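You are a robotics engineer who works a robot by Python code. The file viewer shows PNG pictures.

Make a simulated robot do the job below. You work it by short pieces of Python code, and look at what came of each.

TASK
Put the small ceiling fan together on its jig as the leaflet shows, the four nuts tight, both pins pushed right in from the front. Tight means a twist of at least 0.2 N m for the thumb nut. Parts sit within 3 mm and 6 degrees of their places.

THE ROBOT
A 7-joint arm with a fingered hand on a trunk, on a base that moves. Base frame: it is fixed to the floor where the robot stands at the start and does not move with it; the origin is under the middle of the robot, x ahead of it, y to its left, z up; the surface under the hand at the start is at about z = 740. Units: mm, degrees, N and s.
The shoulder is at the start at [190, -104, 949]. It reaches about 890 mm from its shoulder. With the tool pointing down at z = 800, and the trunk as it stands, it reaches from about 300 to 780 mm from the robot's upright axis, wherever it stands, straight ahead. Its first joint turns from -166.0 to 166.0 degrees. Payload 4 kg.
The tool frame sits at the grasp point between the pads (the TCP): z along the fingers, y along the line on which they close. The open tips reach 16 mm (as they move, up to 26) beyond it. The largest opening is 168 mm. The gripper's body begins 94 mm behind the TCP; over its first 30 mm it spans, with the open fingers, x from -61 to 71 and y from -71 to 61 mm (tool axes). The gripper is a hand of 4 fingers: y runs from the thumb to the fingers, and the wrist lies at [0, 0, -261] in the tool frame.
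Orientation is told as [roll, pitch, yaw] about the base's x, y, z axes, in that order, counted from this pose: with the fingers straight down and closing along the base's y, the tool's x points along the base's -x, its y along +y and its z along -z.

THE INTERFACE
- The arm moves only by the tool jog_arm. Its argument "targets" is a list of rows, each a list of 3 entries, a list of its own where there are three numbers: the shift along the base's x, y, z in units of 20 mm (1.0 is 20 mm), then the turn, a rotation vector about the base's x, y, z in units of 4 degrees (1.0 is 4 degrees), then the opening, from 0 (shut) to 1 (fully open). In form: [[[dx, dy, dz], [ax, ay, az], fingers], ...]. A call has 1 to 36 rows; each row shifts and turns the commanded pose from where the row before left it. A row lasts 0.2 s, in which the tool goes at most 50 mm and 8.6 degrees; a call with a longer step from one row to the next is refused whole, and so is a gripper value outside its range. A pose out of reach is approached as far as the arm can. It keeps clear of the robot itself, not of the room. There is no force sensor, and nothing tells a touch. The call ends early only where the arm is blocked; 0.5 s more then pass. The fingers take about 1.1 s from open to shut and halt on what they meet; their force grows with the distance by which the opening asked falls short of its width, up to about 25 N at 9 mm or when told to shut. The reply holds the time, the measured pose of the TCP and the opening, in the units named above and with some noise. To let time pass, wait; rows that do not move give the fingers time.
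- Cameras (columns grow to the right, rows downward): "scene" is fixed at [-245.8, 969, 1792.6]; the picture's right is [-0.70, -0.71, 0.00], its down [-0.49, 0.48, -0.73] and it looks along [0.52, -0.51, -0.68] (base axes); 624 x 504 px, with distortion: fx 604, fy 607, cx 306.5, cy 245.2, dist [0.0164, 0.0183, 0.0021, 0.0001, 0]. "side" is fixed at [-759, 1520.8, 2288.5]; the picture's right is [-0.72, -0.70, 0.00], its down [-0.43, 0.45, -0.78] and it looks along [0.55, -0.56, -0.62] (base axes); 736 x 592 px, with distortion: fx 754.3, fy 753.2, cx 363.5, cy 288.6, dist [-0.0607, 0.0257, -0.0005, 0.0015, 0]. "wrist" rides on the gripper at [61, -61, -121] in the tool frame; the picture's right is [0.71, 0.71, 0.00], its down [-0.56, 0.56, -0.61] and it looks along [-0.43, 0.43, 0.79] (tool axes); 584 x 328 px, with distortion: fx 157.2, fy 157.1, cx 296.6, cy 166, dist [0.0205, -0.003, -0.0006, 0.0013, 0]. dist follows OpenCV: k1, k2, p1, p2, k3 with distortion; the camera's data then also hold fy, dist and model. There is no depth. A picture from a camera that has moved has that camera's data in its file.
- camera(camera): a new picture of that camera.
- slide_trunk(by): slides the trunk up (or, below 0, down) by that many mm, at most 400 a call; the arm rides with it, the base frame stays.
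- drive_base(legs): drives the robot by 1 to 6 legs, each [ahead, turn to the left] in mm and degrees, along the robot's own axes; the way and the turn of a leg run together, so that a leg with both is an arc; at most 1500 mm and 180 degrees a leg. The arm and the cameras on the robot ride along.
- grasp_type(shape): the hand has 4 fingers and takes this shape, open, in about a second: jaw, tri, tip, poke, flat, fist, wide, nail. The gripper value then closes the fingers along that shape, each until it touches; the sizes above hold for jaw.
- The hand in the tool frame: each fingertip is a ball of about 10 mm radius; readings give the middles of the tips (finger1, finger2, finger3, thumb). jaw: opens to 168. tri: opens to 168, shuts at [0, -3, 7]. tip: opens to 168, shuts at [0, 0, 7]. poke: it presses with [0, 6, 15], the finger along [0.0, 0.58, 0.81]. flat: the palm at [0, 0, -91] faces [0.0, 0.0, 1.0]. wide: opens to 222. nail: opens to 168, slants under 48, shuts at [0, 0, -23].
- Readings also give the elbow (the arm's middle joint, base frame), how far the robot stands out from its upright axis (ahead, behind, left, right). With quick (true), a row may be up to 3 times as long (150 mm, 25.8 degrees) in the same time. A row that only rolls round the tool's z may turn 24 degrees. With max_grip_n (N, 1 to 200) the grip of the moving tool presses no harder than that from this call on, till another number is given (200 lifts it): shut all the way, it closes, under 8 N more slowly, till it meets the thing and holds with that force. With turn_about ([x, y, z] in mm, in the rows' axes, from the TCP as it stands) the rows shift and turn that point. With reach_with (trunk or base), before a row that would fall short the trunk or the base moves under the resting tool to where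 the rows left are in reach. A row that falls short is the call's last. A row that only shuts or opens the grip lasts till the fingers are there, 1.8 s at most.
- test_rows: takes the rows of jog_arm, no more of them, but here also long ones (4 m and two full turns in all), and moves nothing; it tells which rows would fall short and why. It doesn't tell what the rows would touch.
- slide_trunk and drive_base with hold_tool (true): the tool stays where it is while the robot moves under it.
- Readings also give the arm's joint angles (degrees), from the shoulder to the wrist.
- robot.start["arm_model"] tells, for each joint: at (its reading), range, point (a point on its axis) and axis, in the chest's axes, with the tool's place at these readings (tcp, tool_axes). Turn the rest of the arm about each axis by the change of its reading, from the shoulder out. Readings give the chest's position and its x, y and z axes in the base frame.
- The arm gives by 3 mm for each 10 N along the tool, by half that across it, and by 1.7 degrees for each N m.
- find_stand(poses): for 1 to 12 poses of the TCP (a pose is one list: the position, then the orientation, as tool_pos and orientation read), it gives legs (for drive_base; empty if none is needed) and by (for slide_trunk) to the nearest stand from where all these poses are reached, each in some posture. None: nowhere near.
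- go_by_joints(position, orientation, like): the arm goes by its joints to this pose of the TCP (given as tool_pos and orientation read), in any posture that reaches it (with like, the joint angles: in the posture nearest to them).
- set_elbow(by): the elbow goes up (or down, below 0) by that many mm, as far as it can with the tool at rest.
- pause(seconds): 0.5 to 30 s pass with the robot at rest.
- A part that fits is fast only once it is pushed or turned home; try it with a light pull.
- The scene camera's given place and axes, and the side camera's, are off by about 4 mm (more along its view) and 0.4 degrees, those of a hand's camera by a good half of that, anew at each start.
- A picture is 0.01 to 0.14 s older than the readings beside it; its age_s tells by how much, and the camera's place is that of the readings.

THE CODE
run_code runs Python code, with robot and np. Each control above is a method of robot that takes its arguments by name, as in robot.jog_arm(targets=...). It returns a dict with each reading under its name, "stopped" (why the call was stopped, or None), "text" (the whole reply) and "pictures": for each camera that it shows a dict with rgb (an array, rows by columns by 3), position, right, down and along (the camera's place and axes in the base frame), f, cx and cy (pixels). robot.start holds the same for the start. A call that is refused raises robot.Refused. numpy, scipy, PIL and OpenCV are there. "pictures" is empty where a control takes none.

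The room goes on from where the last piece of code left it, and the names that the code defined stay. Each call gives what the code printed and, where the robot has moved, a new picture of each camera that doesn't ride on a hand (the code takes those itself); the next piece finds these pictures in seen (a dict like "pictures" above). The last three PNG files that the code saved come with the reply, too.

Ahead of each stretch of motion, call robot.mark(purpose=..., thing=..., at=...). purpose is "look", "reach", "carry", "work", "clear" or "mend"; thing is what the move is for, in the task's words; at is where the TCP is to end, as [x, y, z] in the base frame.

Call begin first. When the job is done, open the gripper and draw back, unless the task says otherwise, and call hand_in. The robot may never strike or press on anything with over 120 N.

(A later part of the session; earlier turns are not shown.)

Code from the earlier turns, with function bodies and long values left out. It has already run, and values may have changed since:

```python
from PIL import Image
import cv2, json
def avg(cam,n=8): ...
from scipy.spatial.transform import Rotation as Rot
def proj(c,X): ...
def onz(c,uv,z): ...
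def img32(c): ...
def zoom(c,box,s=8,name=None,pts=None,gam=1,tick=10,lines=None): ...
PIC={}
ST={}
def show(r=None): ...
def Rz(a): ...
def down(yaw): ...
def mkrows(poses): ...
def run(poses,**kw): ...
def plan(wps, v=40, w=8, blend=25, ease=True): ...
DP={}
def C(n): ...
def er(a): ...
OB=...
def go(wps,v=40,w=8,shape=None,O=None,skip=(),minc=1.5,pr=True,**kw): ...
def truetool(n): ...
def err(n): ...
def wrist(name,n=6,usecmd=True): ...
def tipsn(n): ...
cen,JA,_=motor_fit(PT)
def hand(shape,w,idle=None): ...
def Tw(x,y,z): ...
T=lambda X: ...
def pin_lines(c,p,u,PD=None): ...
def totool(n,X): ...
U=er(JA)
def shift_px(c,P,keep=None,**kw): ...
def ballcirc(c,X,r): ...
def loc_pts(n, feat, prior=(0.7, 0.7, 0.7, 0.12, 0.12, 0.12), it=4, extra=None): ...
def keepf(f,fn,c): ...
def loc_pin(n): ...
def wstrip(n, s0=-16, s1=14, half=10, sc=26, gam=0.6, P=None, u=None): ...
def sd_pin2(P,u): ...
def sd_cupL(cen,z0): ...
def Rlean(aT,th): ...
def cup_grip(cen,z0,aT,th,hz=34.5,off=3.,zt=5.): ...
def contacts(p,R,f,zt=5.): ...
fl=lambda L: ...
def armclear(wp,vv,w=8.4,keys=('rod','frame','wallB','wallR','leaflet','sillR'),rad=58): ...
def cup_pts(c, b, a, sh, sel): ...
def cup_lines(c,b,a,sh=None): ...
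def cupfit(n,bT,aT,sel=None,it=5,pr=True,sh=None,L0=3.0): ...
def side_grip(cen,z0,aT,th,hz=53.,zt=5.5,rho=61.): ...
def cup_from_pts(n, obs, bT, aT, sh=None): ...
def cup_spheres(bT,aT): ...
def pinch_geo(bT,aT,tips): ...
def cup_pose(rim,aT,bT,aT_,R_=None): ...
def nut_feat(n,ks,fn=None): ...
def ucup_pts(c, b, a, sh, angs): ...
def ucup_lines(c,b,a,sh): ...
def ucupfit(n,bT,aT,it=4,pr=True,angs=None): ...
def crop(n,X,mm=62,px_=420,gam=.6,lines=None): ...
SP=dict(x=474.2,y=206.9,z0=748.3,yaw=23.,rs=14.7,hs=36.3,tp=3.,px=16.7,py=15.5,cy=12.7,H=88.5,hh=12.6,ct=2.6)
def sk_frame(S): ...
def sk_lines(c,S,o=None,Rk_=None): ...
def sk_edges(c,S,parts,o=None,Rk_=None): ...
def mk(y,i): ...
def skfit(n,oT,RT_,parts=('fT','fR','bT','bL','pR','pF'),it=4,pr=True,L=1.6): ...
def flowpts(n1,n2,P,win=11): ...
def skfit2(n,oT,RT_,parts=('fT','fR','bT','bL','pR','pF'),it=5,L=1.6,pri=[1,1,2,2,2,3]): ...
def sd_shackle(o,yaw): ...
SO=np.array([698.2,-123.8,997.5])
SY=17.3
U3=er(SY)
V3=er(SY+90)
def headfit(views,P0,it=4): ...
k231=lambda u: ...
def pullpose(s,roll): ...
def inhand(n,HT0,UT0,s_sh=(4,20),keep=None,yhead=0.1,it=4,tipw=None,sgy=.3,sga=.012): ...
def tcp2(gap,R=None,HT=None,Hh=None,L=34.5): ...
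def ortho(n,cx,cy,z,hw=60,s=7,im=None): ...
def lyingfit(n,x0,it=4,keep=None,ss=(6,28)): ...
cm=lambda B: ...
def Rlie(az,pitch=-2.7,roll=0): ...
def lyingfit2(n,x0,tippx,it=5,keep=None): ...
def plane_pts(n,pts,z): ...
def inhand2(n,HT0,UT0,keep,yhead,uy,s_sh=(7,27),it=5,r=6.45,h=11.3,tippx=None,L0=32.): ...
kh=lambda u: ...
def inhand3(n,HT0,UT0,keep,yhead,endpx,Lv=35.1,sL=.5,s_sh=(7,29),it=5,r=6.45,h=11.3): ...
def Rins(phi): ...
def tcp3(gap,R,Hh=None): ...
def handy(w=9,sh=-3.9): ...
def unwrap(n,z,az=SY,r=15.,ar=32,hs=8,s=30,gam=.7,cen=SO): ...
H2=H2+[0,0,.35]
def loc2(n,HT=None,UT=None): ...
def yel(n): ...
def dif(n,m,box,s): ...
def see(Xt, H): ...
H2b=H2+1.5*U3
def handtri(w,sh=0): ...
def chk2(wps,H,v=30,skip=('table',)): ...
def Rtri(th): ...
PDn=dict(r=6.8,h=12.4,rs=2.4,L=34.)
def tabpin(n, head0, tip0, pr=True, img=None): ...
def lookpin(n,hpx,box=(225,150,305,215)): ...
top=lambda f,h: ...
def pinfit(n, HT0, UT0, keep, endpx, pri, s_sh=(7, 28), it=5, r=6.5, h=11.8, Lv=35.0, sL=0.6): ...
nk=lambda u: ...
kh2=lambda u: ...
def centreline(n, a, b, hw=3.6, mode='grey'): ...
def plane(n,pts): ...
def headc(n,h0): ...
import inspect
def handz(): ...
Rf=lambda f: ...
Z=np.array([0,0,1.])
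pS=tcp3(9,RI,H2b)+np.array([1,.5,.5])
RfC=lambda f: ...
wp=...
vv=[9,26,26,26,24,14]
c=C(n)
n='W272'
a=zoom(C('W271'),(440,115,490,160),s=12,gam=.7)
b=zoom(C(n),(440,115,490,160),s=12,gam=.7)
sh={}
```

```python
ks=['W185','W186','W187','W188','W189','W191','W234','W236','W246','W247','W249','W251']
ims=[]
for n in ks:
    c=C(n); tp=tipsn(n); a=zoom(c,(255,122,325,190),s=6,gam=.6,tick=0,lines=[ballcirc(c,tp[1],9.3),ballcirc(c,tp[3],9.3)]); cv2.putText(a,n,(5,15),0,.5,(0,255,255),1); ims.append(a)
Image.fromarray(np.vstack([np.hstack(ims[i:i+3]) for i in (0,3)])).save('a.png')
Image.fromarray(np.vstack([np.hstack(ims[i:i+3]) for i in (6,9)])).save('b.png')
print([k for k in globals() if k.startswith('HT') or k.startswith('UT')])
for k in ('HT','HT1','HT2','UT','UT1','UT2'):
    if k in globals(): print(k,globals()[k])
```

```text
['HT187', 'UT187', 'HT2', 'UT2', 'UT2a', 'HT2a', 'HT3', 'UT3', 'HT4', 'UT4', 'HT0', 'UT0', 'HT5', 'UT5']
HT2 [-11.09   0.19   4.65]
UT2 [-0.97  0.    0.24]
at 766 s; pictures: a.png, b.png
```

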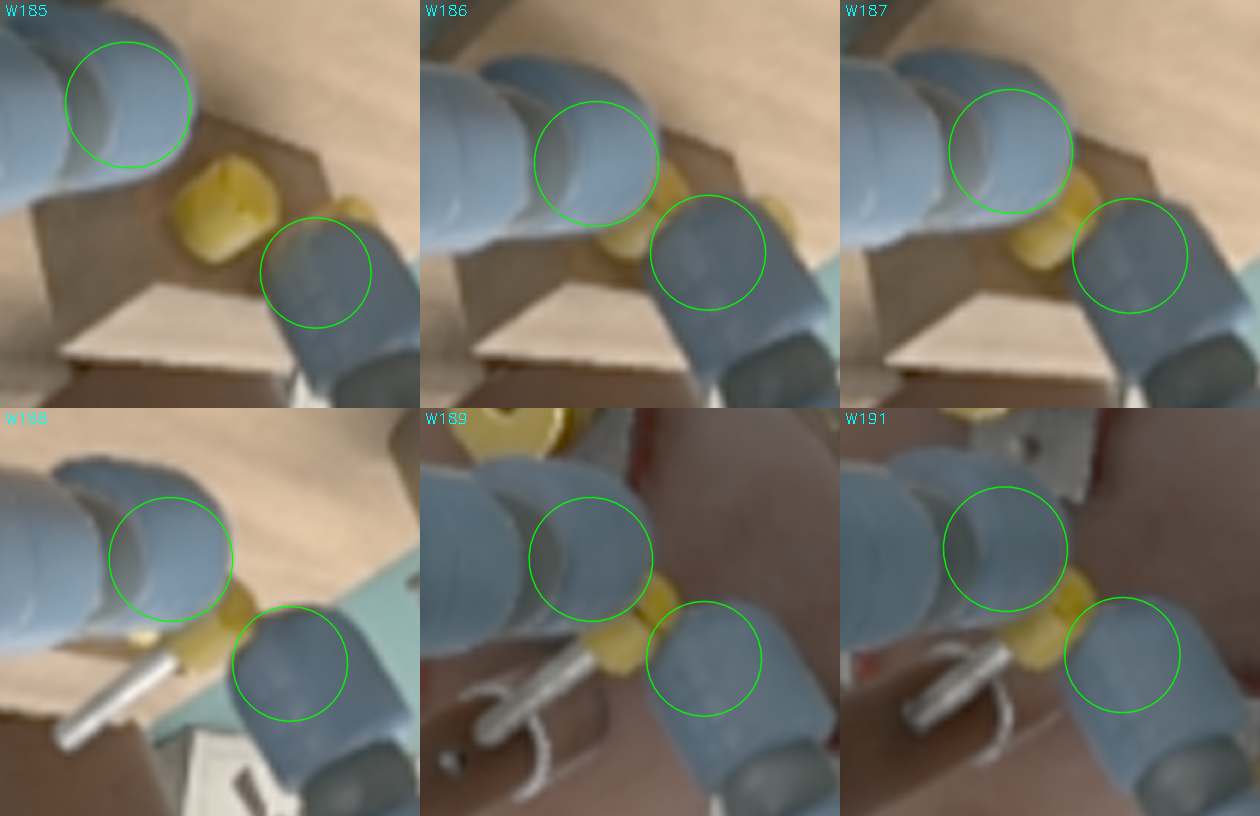

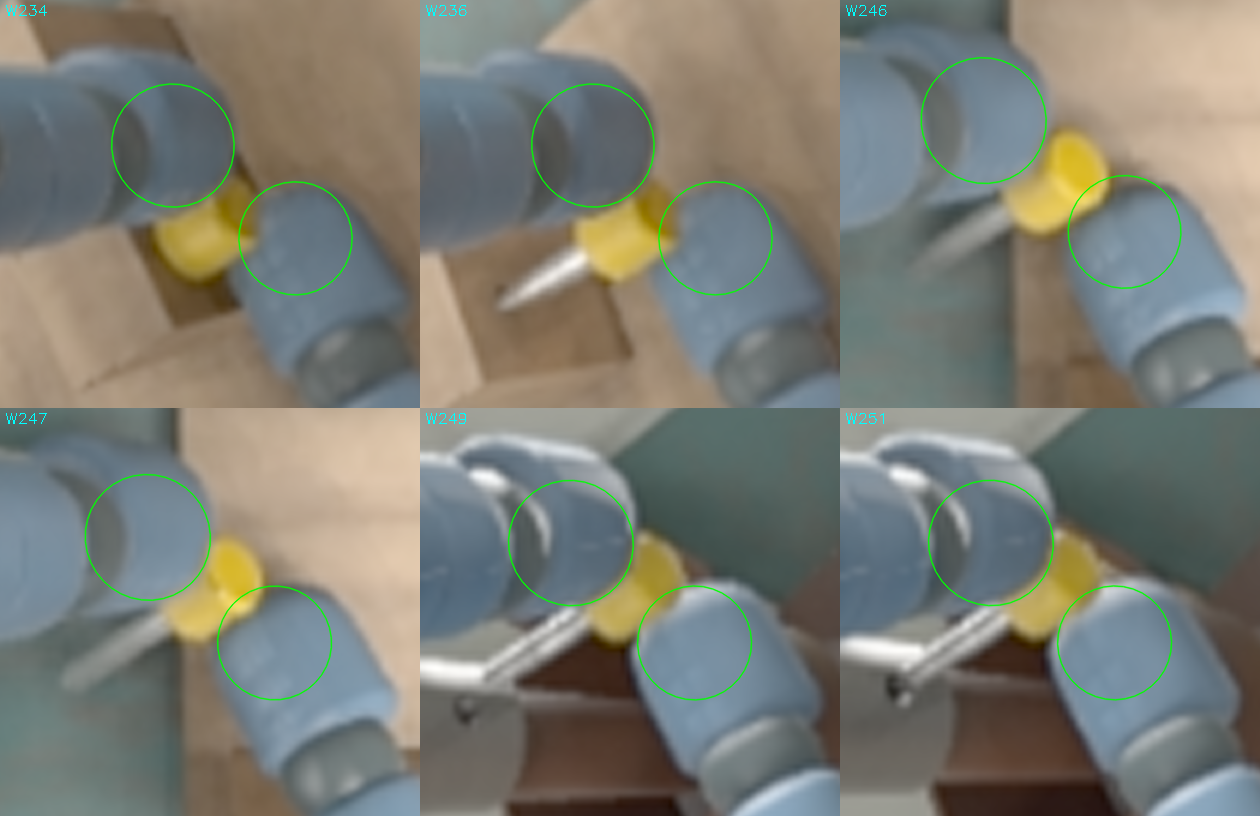

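```python
import linecache
cs=[k for k in linecache.cache if k.startswith('code')]
ims=[]
for n,box in (('W188',(258,156,294,186)),('W189',(258,156,294,186)),('W191',(258,156,294,186)),('W249',(254,156,290,186)),('W251',(254,156,290,186)),('W270',(258,156,294,186))):
    a=zoom(C(n),box,s=14,gam=.7,tick=5); cv2.putText(a,n,(400,400),0,.6,(0,255,255),1); ims.append(a)
Image.fromarray(np.vstack([np.hstack(ims[:3]),np.hstack(ims[3:])])).save('a.png')
zoom(C('W95'),(5,170,65,210),s=14,gam=1,name='b.png')
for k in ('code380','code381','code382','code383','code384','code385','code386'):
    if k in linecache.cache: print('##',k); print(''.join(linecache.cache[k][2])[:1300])
```

```text
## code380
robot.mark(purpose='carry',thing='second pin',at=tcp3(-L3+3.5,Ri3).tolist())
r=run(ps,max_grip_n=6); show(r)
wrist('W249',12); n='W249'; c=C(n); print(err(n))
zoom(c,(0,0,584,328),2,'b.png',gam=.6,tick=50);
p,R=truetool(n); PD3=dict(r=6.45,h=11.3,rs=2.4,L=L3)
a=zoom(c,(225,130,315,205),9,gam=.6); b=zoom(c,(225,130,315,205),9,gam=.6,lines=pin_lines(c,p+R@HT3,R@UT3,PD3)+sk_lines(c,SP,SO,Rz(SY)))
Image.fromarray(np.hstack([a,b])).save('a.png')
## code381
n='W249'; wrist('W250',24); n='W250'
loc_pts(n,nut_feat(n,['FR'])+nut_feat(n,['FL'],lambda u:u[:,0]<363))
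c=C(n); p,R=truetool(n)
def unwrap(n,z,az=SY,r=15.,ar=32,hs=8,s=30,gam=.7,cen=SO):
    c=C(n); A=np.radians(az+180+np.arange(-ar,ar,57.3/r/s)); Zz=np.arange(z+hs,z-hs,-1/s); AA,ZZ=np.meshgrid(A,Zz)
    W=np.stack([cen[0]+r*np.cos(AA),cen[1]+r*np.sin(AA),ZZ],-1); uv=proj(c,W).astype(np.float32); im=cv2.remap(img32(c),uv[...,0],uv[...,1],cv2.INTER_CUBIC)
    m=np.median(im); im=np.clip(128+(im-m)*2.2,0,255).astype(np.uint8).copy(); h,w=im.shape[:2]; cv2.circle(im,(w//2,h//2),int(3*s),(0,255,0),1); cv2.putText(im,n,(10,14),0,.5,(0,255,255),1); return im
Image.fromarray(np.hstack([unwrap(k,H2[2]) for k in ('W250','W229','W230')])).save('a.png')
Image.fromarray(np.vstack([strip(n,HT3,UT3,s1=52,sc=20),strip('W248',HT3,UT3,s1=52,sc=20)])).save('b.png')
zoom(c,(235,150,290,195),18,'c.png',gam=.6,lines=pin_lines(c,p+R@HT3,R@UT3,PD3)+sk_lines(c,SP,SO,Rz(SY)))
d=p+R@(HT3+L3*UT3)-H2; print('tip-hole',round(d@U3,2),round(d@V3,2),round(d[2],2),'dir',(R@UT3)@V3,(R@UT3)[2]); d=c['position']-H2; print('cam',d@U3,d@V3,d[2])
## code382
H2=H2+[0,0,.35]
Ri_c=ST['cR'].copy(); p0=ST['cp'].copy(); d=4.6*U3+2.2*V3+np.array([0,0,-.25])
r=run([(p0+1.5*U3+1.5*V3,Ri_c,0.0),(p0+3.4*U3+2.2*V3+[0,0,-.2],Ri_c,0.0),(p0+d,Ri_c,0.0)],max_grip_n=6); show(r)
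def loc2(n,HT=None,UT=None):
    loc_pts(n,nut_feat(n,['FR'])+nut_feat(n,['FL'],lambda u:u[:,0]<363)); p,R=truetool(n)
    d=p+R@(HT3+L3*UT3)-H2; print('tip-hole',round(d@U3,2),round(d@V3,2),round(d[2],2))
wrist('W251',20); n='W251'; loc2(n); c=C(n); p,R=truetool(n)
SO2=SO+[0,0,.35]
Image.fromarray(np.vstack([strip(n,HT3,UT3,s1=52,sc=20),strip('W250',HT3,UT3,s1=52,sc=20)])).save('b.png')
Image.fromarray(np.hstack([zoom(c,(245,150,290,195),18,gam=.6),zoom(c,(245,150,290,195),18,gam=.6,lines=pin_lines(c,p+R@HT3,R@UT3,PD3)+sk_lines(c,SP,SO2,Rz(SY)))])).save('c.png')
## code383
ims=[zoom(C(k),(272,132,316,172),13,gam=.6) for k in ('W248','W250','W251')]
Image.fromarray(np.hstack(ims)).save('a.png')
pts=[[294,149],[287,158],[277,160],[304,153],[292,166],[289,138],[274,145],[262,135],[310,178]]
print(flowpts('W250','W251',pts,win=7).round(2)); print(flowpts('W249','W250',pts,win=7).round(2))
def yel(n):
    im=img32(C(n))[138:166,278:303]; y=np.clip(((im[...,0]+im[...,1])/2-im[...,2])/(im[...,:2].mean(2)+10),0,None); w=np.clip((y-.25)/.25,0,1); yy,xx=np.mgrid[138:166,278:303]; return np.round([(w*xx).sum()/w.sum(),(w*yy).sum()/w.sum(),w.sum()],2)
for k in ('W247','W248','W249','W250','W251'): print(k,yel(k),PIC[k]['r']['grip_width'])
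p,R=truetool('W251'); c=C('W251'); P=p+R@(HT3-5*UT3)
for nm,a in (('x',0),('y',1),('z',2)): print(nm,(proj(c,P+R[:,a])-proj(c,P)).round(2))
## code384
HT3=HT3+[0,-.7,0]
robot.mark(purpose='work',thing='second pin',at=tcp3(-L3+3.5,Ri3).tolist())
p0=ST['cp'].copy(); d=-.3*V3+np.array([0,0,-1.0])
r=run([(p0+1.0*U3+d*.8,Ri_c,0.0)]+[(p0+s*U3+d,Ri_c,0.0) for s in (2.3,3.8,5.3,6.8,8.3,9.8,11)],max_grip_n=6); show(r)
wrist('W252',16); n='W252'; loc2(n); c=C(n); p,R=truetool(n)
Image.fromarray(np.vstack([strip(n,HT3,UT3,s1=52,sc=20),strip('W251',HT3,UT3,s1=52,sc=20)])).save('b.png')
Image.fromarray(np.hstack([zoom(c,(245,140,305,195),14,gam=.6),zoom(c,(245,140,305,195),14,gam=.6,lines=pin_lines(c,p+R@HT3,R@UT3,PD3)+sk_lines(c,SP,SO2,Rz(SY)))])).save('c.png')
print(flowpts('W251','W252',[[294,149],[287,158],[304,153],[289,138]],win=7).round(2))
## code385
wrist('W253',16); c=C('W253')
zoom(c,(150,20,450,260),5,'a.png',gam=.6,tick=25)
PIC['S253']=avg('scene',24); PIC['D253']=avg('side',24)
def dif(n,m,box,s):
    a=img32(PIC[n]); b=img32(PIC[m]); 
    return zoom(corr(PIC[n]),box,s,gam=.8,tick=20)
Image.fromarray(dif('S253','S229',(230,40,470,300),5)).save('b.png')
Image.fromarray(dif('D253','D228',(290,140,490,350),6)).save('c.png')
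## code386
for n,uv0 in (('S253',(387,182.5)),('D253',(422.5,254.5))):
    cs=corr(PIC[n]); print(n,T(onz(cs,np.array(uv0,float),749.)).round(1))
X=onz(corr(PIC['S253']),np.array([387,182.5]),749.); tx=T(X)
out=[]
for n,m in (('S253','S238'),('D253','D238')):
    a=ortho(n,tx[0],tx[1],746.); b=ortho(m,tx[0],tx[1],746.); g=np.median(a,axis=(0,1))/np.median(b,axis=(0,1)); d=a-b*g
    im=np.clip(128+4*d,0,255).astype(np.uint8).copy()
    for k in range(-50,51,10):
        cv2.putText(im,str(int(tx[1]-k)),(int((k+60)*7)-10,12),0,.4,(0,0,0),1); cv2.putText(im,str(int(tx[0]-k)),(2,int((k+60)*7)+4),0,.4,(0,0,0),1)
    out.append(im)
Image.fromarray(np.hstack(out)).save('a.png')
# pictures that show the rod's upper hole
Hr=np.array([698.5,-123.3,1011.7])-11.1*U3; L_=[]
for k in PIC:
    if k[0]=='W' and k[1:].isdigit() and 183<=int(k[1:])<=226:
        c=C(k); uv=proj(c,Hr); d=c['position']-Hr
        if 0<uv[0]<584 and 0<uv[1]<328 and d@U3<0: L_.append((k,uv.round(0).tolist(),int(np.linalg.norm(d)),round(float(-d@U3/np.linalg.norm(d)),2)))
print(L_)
at 766 s; pictures: a.png, b.png
```

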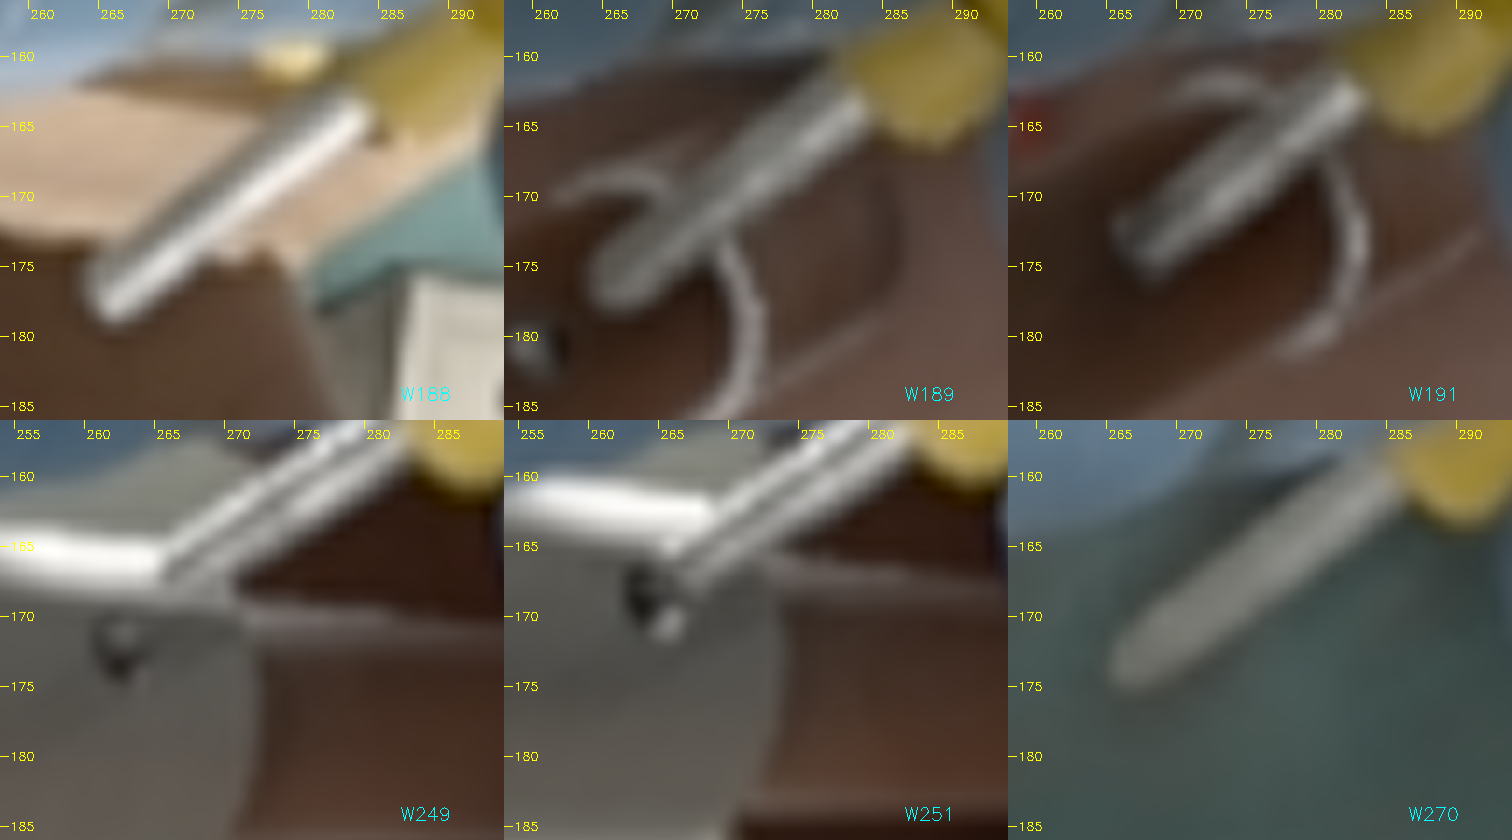

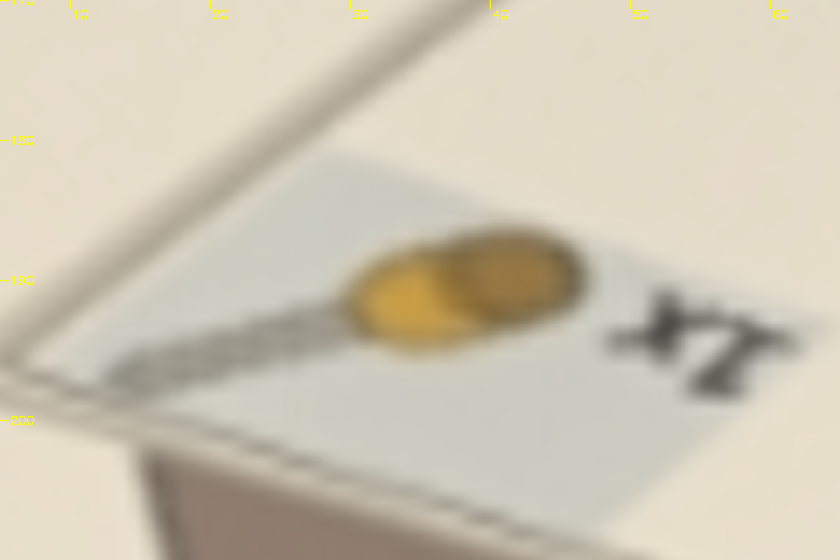

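```python
PIC['S272']=avg('scene',24); PIC['D272']=avg('side',24)
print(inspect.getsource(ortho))
print([k for k in PIC if k[0] in 'SD'][-10:])
ims=[]
for n in ('S272','D272'):
    a=ortho(n,-210,-20,746.); im=np.clip(a*1.5,0,255).astype(np.uint8).copy()
    for k in range(-50,51,10):
        cv2.putText(im,str(int(-20-k)),(int((k+60)*7)-10,12),0,.4,(255,255,0),1); cv2.putText(im,str(int(-210-k)),(2,int((k+60)*7)+4),0,.4,(255,255,0),1)
    ims.append(im)
Image.fromarray(np.hstack(ims)).save('a.png')
c=C('W272')
for px,z in (((463.2,141.2),749.5),((456.3,132.8),747.)):
    print(T(onz(c,np.array(px),z)))
for px in ((455,119),(465,129.5),(488,155)): print('edge',T(onz(c,np.array(px,float),742.3)))
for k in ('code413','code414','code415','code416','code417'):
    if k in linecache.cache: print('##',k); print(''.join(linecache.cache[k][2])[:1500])
```

```text
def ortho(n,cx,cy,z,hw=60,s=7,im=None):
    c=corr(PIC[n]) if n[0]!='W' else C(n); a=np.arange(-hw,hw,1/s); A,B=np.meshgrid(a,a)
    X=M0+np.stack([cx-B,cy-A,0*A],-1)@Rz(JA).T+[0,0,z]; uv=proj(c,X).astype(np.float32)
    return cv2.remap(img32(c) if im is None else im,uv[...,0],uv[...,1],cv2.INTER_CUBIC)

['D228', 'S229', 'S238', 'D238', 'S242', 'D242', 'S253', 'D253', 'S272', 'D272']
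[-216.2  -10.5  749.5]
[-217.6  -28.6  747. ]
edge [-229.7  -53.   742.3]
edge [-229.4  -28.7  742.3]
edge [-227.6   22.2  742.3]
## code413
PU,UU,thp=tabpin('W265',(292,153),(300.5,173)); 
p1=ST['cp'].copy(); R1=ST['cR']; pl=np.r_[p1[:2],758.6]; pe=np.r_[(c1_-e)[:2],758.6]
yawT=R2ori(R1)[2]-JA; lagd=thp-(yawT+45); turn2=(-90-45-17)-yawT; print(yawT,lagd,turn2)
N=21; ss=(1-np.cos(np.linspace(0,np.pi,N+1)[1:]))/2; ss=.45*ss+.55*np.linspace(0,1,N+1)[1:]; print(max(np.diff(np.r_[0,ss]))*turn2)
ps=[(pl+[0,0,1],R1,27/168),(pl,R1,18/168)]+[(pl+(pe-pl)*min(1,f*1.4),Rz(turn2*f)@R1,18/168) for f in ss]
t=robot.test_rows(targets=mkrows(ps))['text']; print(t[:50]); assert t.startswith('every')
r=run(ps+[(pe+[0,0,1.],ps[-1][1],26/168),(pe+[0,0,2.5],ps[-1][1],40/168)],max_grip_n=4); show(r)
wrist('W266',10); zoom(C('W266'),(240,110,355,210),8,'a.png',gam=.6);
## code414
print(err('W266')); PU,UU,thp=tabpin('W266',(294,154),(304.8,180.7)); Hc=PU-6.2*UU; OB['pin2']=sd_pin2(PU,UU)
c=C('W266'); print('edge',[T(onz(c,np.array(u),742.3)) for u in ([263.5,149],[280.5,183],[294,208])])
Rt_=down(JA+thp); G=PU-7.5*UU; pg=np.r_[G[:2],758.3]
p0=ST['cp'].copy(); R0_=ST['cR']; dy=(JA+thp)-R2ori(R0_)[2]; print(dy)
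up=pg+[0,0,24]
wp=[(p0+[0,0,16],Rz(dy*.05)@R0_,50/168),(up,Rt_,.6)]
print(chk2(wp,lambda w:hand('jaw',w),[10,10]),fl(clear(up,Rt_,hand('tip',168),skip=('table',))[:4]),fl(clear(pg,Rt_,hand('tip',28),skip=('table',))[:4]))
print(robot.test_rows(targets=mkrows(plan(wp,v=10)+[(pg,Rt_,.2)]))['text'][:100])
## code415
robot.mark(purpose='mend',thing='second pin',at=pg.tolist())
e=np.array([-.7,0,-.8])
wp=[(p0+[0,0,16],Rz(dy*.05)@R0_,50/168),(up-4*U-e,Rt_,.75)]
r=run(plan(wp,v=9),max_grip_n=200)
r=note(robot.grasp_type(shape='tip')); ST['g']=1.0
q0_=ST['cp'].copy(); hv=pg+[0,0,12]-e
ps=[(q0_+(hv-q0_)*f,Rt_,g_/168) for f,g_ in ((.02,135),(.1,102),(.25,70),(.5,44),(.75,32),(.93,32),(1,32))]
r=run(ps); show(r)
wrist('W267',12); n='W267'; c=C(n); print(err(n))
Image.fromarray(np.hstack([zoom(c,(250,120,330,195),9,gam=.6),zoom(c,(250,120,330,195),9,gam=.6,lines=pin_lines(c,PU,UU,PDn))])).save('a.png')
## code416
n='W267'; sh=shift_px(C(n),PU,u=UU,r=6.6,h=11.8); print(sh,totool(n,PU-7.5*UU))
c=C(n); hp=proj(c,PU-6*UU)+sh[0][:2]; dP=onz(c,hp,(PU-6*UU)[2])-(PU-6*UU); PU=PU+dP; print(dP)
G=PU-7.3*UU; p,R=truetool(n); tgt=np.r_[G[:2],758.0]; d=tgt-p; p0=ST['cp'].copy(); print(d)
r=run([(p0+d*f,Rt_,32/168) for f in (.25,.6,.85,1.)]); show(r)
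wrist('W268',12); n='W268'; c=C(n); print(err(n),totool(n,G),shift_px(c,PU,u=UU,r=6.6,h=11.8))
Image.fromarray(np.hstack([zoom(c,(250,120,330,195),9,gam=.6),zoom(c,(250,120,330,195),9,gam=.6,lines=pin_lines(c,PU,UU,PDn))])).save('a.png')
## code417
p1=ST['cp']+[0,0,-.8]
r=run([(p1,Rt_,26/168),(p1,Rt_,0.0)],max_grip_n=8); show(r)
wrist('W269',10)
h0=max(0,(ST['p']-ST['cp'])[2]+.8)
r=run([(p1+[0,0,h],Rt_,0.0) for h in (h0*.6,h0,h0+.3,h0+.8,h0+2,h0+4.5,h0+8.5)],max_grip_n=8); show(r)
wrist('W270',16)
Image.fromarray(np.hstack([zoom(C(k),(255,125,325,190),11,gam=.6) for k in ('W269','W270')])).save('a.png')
at 766 s; pictures: a.png
```

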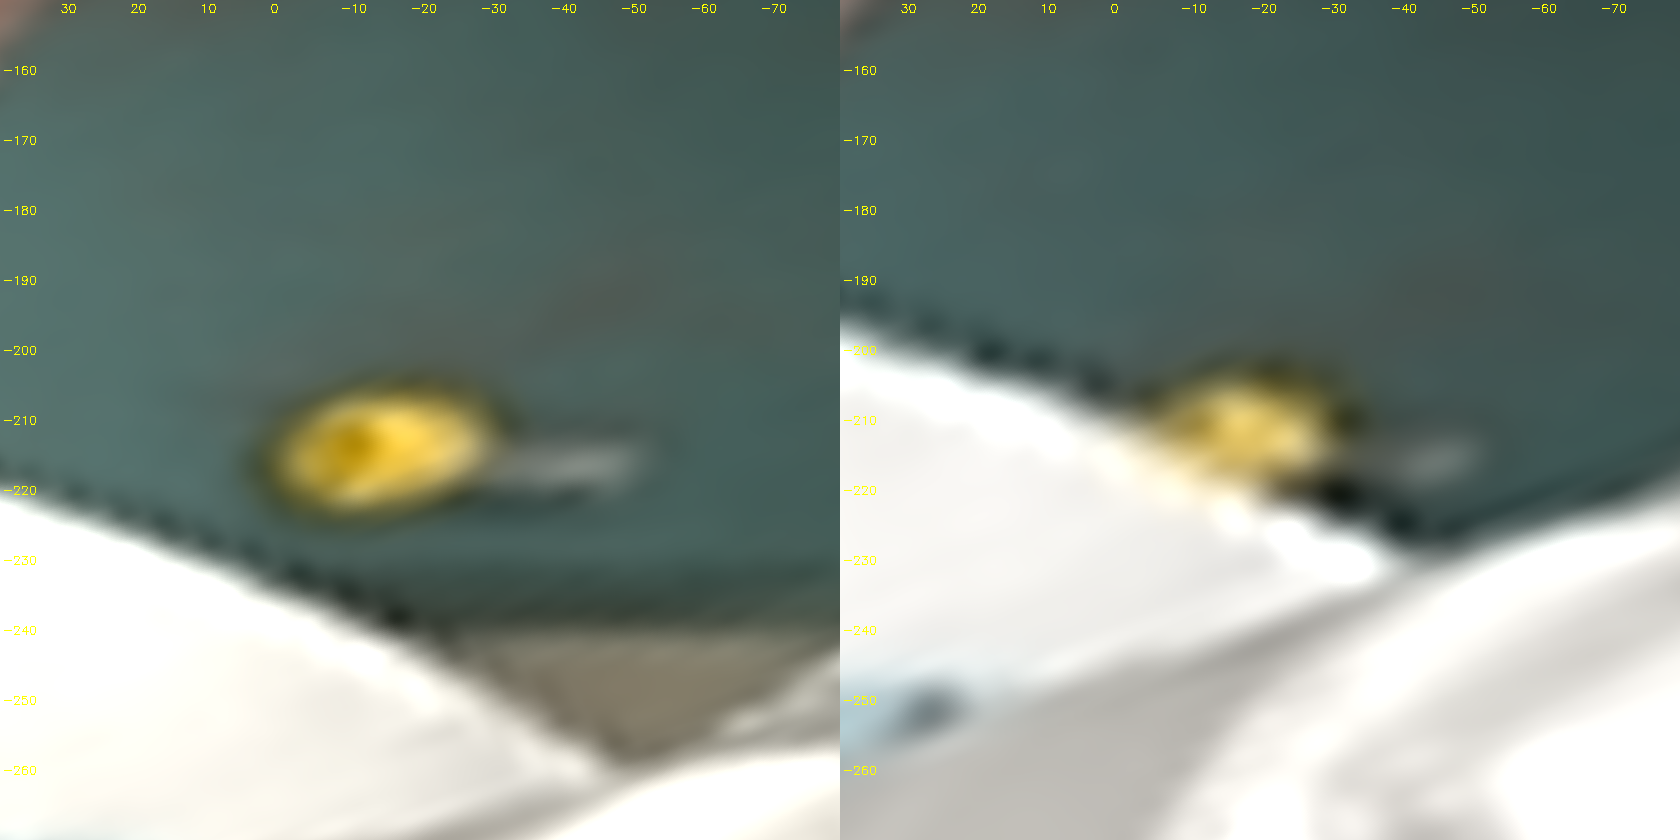

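```python
Hc=Tw(-216,-11,749.5); thp=-91.; UU=er(JA+thp)*np.cos(np.radians(6.5))-Z*np.sin(np.radians(6.5)); PU=Hc+6.2*UU
OB['pin2']=sd_pin2(PU,UU)
Rt_=down(JA+thp); G=PU-7.5*UU; pg=np.r_[G[:2],758.0]; print(pg)
Rs_=ST['cR'].copy(); rvC=Rot.from_matrix(Rt_@Rs_.T).as_rotvec(); RfC=lambda f:Rot.from_rotvec(rvC*f).as_matrix()@Rs_
p0=ST['cp'].copy(); g32=32/168
wp=[(p0+26*V3-18*U3+3*Z,None,.1),(np.array([545,-100,990.]),RfC(.25),.25),(np.array([505,-150,925.]),RfC(.68),.3),(pg+[0,0,95],Rt_,.3),(pg+[0,0,40],None,g32),(pg+[0,0,14]+[.5,0,.8],None,g32)]
vv=[18,36,36,36,28,14]
print(chk2(wp,lambda w:hand('tip',w),v=vv)); print(chk2(wp[:2],lambda w:hand('tipc',w),v=vv[:2])); print(armclear(wp,np.array(vv),w=8))
ps=plan(wp,vv,8); print(len(ps)); print(robot.test_rows(targets=mkrows(ps+[(pg-[0,0,3],Rt_,g32)]))['text'][:300])
```

```text
[ 494.92 -192.9   758.  ]
[('bladeFR', 13.1), ('shackle', 13.2), ('pin2', 13.3), ('rod', 22.5), ('bladeFL', 24.8), ('post2', 33.0)]
[('shackle', 3.9), ('rod', 10.8), ('cupU', 35.8)]
({'rod': 122.7, 'frame': 295.8, 'wallB': 320.8, 'wallR': 179.1, 'leaflet': 320.8, 'sillR': 164.1}, array([104., -98.,  31., 130.,  -0.,  19., -22.]))
21
every row is in reach
fingertips at the last pose, as now bent (base frame): [[468.0, -100.0, 748.0], [501.0, -192.0, 747.0], [520.0, -287.0, 749.0], [488.0, -195.0, 748.0]]
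at 766 s; pictures: scene, side
```

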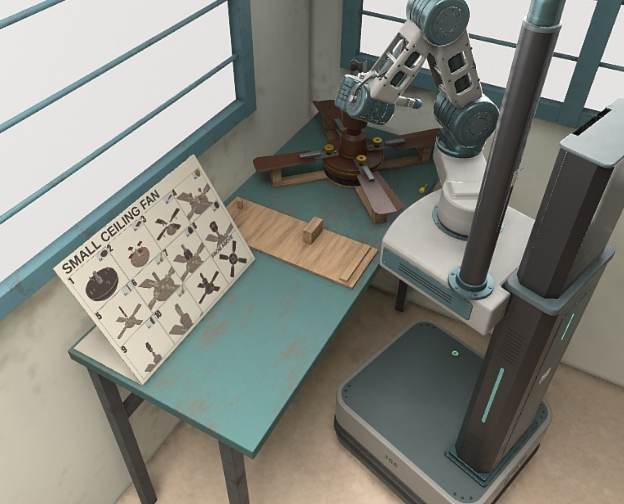

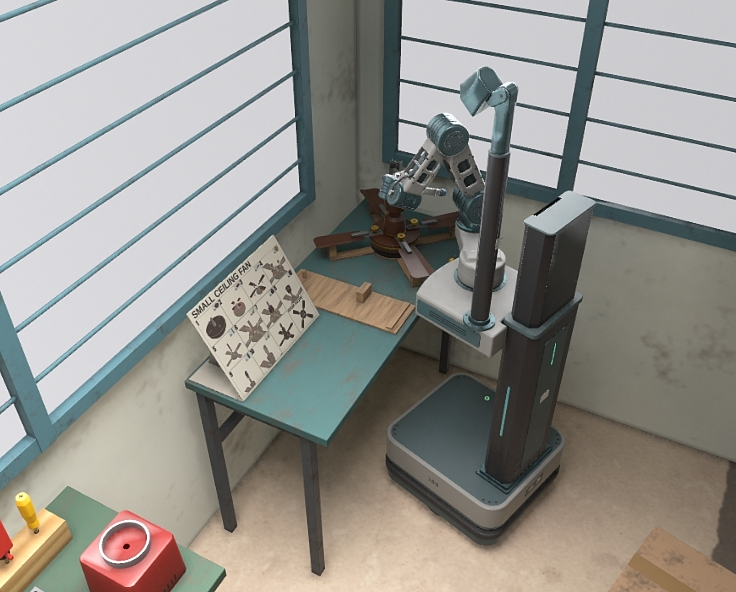

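```python
wrist('W273',40); n='W273'
loc_pts(n,nut_feat(n,['FR']))
c=C(n); SOb=SO+1.5*U3+[0,0,.35]
Image.fromarray(np.hstack([zoom(c,(245,162,290,205),18,gam=.6),zoom(c,(245,162,290,205),18,gam=.6,lines=sk_lines(c,SP,SOb,Rz(SY)))])).save('a.png')
Image.fromarray(np.hstack([unwrap('W273',H2[2],cen=SOb),unwrap('W254',H2[2],cen=SOb),unwrap('W250',H2[2],cen=SO)])).save('b.png')
print(SP,proj(c,H2b),proj(c,H2))
d=c['position']-H2b; print('cam',d@U3,d@V3,d[2])
```

```text
W273 dp [-0.13 -1.04 -0.05  0.1  -0.03  0.05] res [(-0.22, 0.09)] err [-0.34 -1.69 -0.77]
{'x': np.float64(474.564058093264), 'y': np.float64(206.7846492067943), 'z0': 748.3, 'yaw': np.float64(23.31495337332252), 'rs': np.float64(15.028154839052155), 'hs': 35.5, 'tp': 3.0, 'px': 17.5, 'py': np.float64(16.034866218394914), 'cy': np.float64(12.667006250716586), 'H': np.float64(89.08029837948617), 'hh': 13.1, 'ct': 2.6} [261.15 179.07] [261.93 178.47]
cam -127.02353477496054 78.3467316877676 104.23052126036873
at 766 s; pictures: a.png, b.png
```

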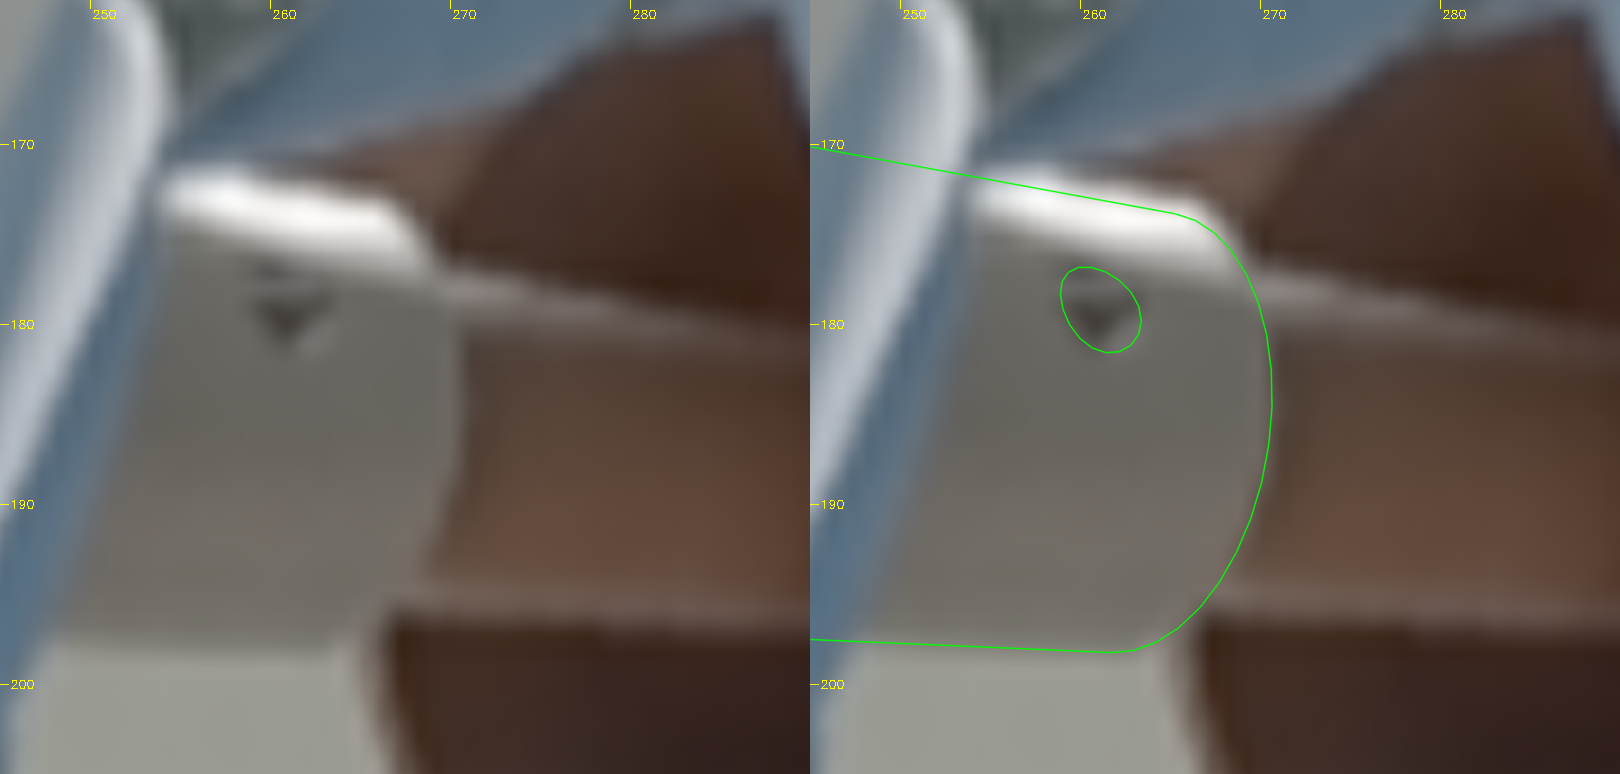

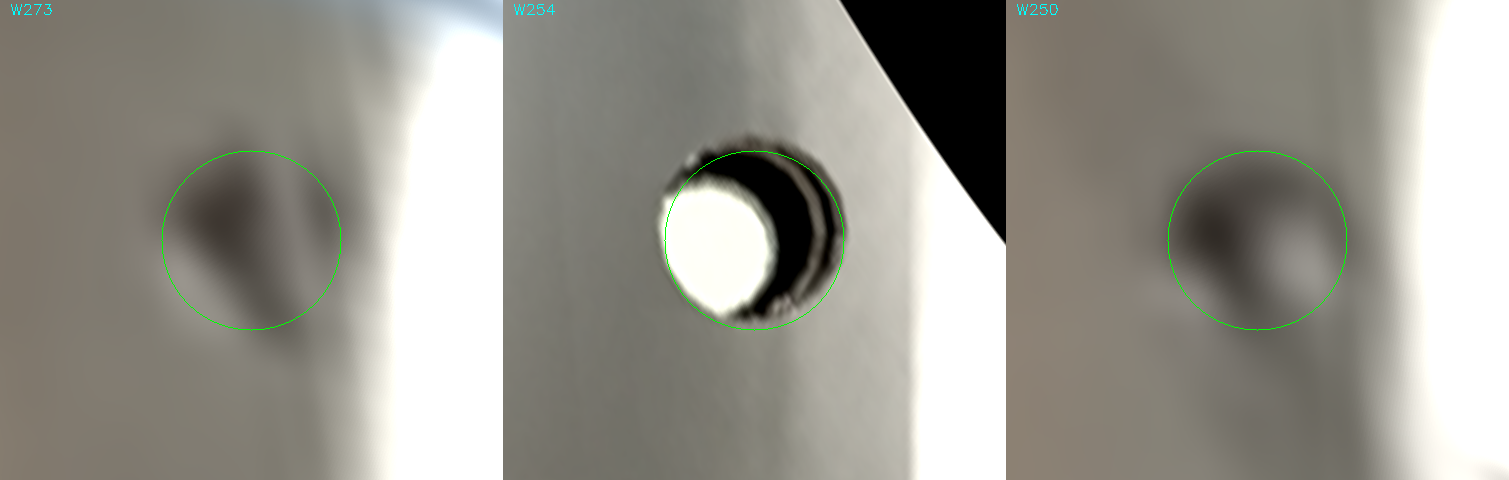

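```python
wp=[(p0+26*V3-8*U3+3*Z,None,.1),(np.array([545,-100,990.]),RfC(.25),g32),(np.array([505,-150,925.]),RfC(.68),g32),(pg+[0,0,95],Rt_,g32),(pg+[0,0,40],None,g32),(pg+[0,0,13]+[.5,0,.8],None,g32)]
print(chk2(wp,lambda w:hand('tip',w),v=vv)); print(chk2(wp[:2],lambda w:hand('tipc',w),v=vv[:2]))
robot.mark(purpose='mend',thing='second pin',at=[float(x) for x in pg.round(1)])
r=go(wp,v=vv,w=8,max_grip_n=5)
wrist('W274',16); n='W274'; c=C(n); print(err(n))
Image.fromarray(np.hstack([zoom(c,(245,115,335,200),9,gam=.6),zoom(c,(245,115,335,200),9,gam=.6,lines=pin_lines(c,PU,UU,PDn))])).save('a.png')
```

```text
[('pin2', 12.8), ('bladeFR', 13.1), ('shackle', 13.2), ('rod', 22.5), ('bladeFL', 24.8), ('post2', 33.0)]
[('shackle', 4.2), ('rod', 11.3), ('cupU', 35.6)]
t 770.2 pos [495.2, -193.1, 771.9] ori [-0.1, -0.3, -74.7] w 31.8 stop None
   q [101.1, -95.5, 29.4, 131.9, 0.5, 18.7, -21.1] tips [[124.4, 0.3, -12.3], [-0.5, 25.1, 5.5], [-123.5, -1.0, -12.0], [-0.8, -24.8, 6.9]] trunk [-566.0, 24.0]
   cmd [ 495.42 -192.9   771.8 ] [  0.     0.   -74.34] meas-cmd [-0.22 -0.2   0.1 ]
[0.15 0.14 0.06]
at 770 s; pictures: scene, side, a.png
```

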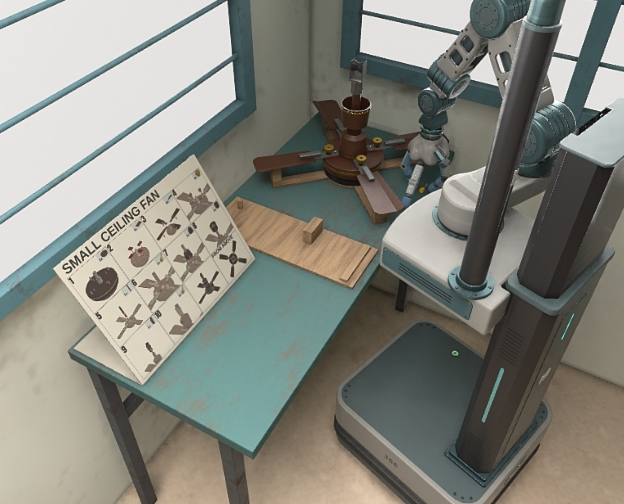

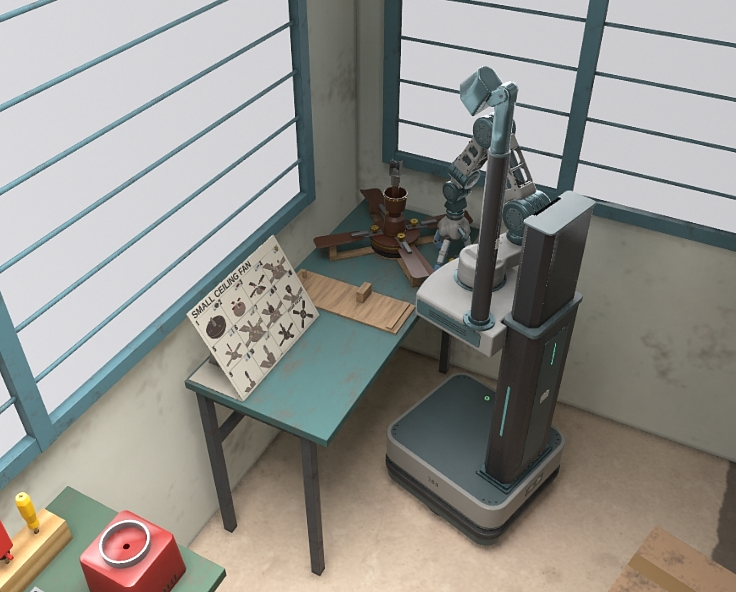

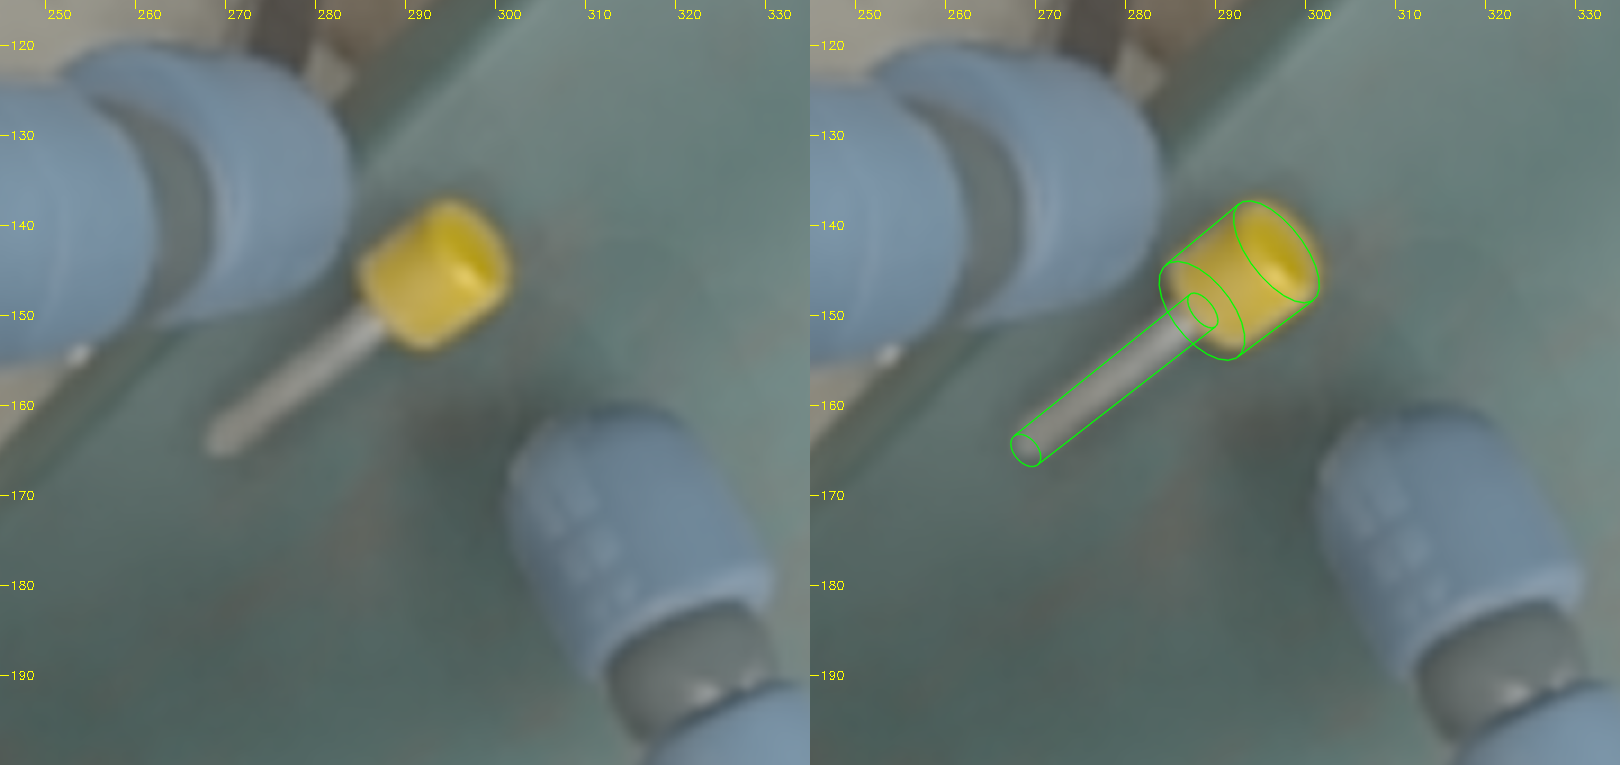

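```python
n='W274'; c=C(n)
sh=shift_px(c,PU,u=UU,r=6.6,h=11.8); print(sh)
hp=proj(c,PU-6*UU)+sh[0][:2]; dP=onz(c,hp,(PU-6*UU)[2])-(PU-6*UU); PU=PU+dP; print(dP,T(PU-6.2*UU))
tp_=onz(c,np.array([268.6,164.8]),744.7); print('tip',T(tp_),np.linalg.norm(tp_-PU)); u=tp_-PU; print(np.degrees(np.arctan2(u[1],u[0]))-JA)
for px in ((301,117),(293,125.5),(286,133),(262,157.5),(247,173.5)): print('edge',T(onz(c,np.array(px,float),742.3)))
print(totool(n,PU-7.5*UU))
Image.fromarray(np.clip(ortho(n,-215,-20,742.3)*1.6,0,255).astype(np.uint8)).save('a.png')
```

```text
(array([ 0.9 , -0.77, -0.21]), 40, np.float64(0.16))
[-0.34  1.27  0.  ] [-216.    -9.7  749.5]
tip [-217.1  -51.2  744.7] 35.57838192449281
-91.59850241287603
edge [-229.6   14.9  742.3]
edge [-229.2    3.3  742.3]
edge [-228.8   -7.6  742.3]
edge [-228.1  -49.7  742.3]
edge [-227.   -82.5  742.3]
[ 1.48 -0.61 22.21]
at 770 s; pictures: a.png
```

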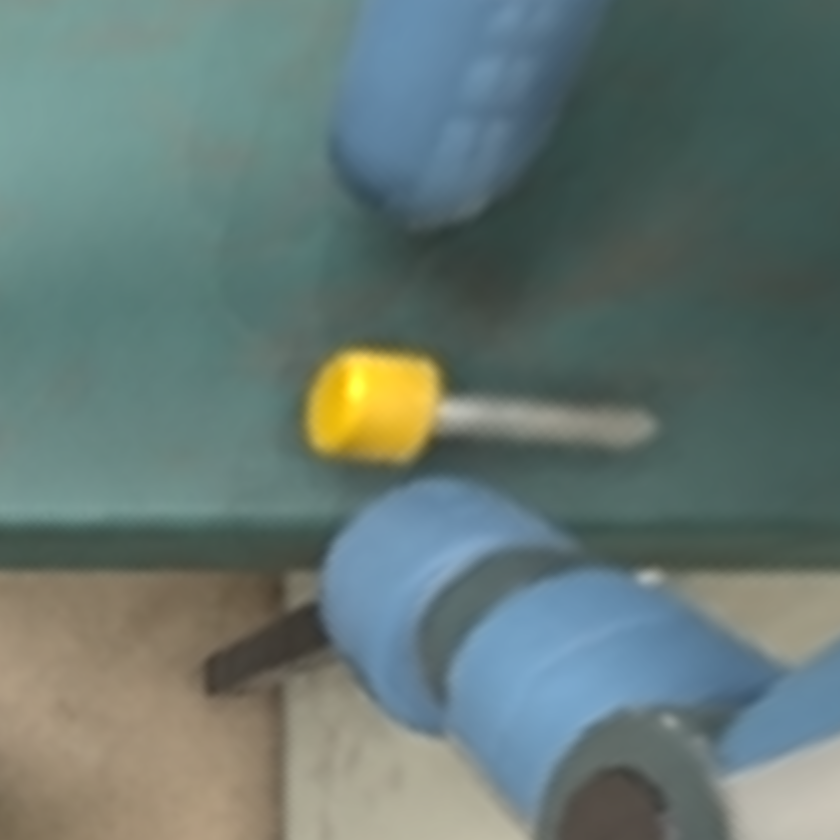

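```python
thp=-91.6; UU=er(JA+thp)*np.cos(np.radians(6.5))-Z*np.sin(np.radians(6.5)); OB['pin2']=sd_pin2(PU,UU)
G=PU-7.3*UU; p,R=truetool('W274'); tgt=np.r_[(G+1.0*U)[:2],758.4]; d=tgt-p; p0=ST['cp'].copy(); print(d)
r=run([(p0+d*f,Rt_,g32) for f in (.25,.6,.85,1.)],max_grip_n=5); show(r)
wrist('W275',16); n='W275'; c=C(n); print(err(n),totool(n,G),shift_px(c,PU,u=UU,r=6.6,h=11.8))
tp=tipsn(n); print(tp.round(1))
Image.fromarray(np.hstack([zoom(c,(250,120,330,195),9,gam=.6),zoom(c,(250,120,330,195),9,gam=.6,lines=pin_lines(c,PU,UU,PDn)+[ballcirc(c,tp[1],9.3),ballcirc(c,tp[3],9.3)])])).save('a.png')
```

```text
[  0.1    1.24 -13.46]
t 771.3 pos [495.3, -192.3, 758.4] ori [-0.1, -0.3, -74.7] w 31.8 stop None
   q [100.7, -95.3, 32.3, 131.8, 0.5, 16.0, -20.9] tips [[124.4, 0.3, -12.3], [-0.5, 25.1, 5.5], [-123.5, -1.0, -12.0], [-0.8, -24.8, 6.9]] trunk [-566.0, 24.0]
   cmd [ 495.51 -191.65  758.34] [  0.     0.   -74.34] meas-cmd [-0.21 -0.65  0.06]
[-0.41 -0.3  -0.16] [ 0.3  -0.33  8.55] (array([ 0.33, -0.04, -0.27]), 40, np.float64(0.13))
[[ 462.4  -71.9  769.9]
 [ 519.4 -185.8  752.6]
 [ 527.  -311.2  770.8]
 [ 471.4 -199.4  751.3]]
at 771 s; pictures: scene, side, a.png
```

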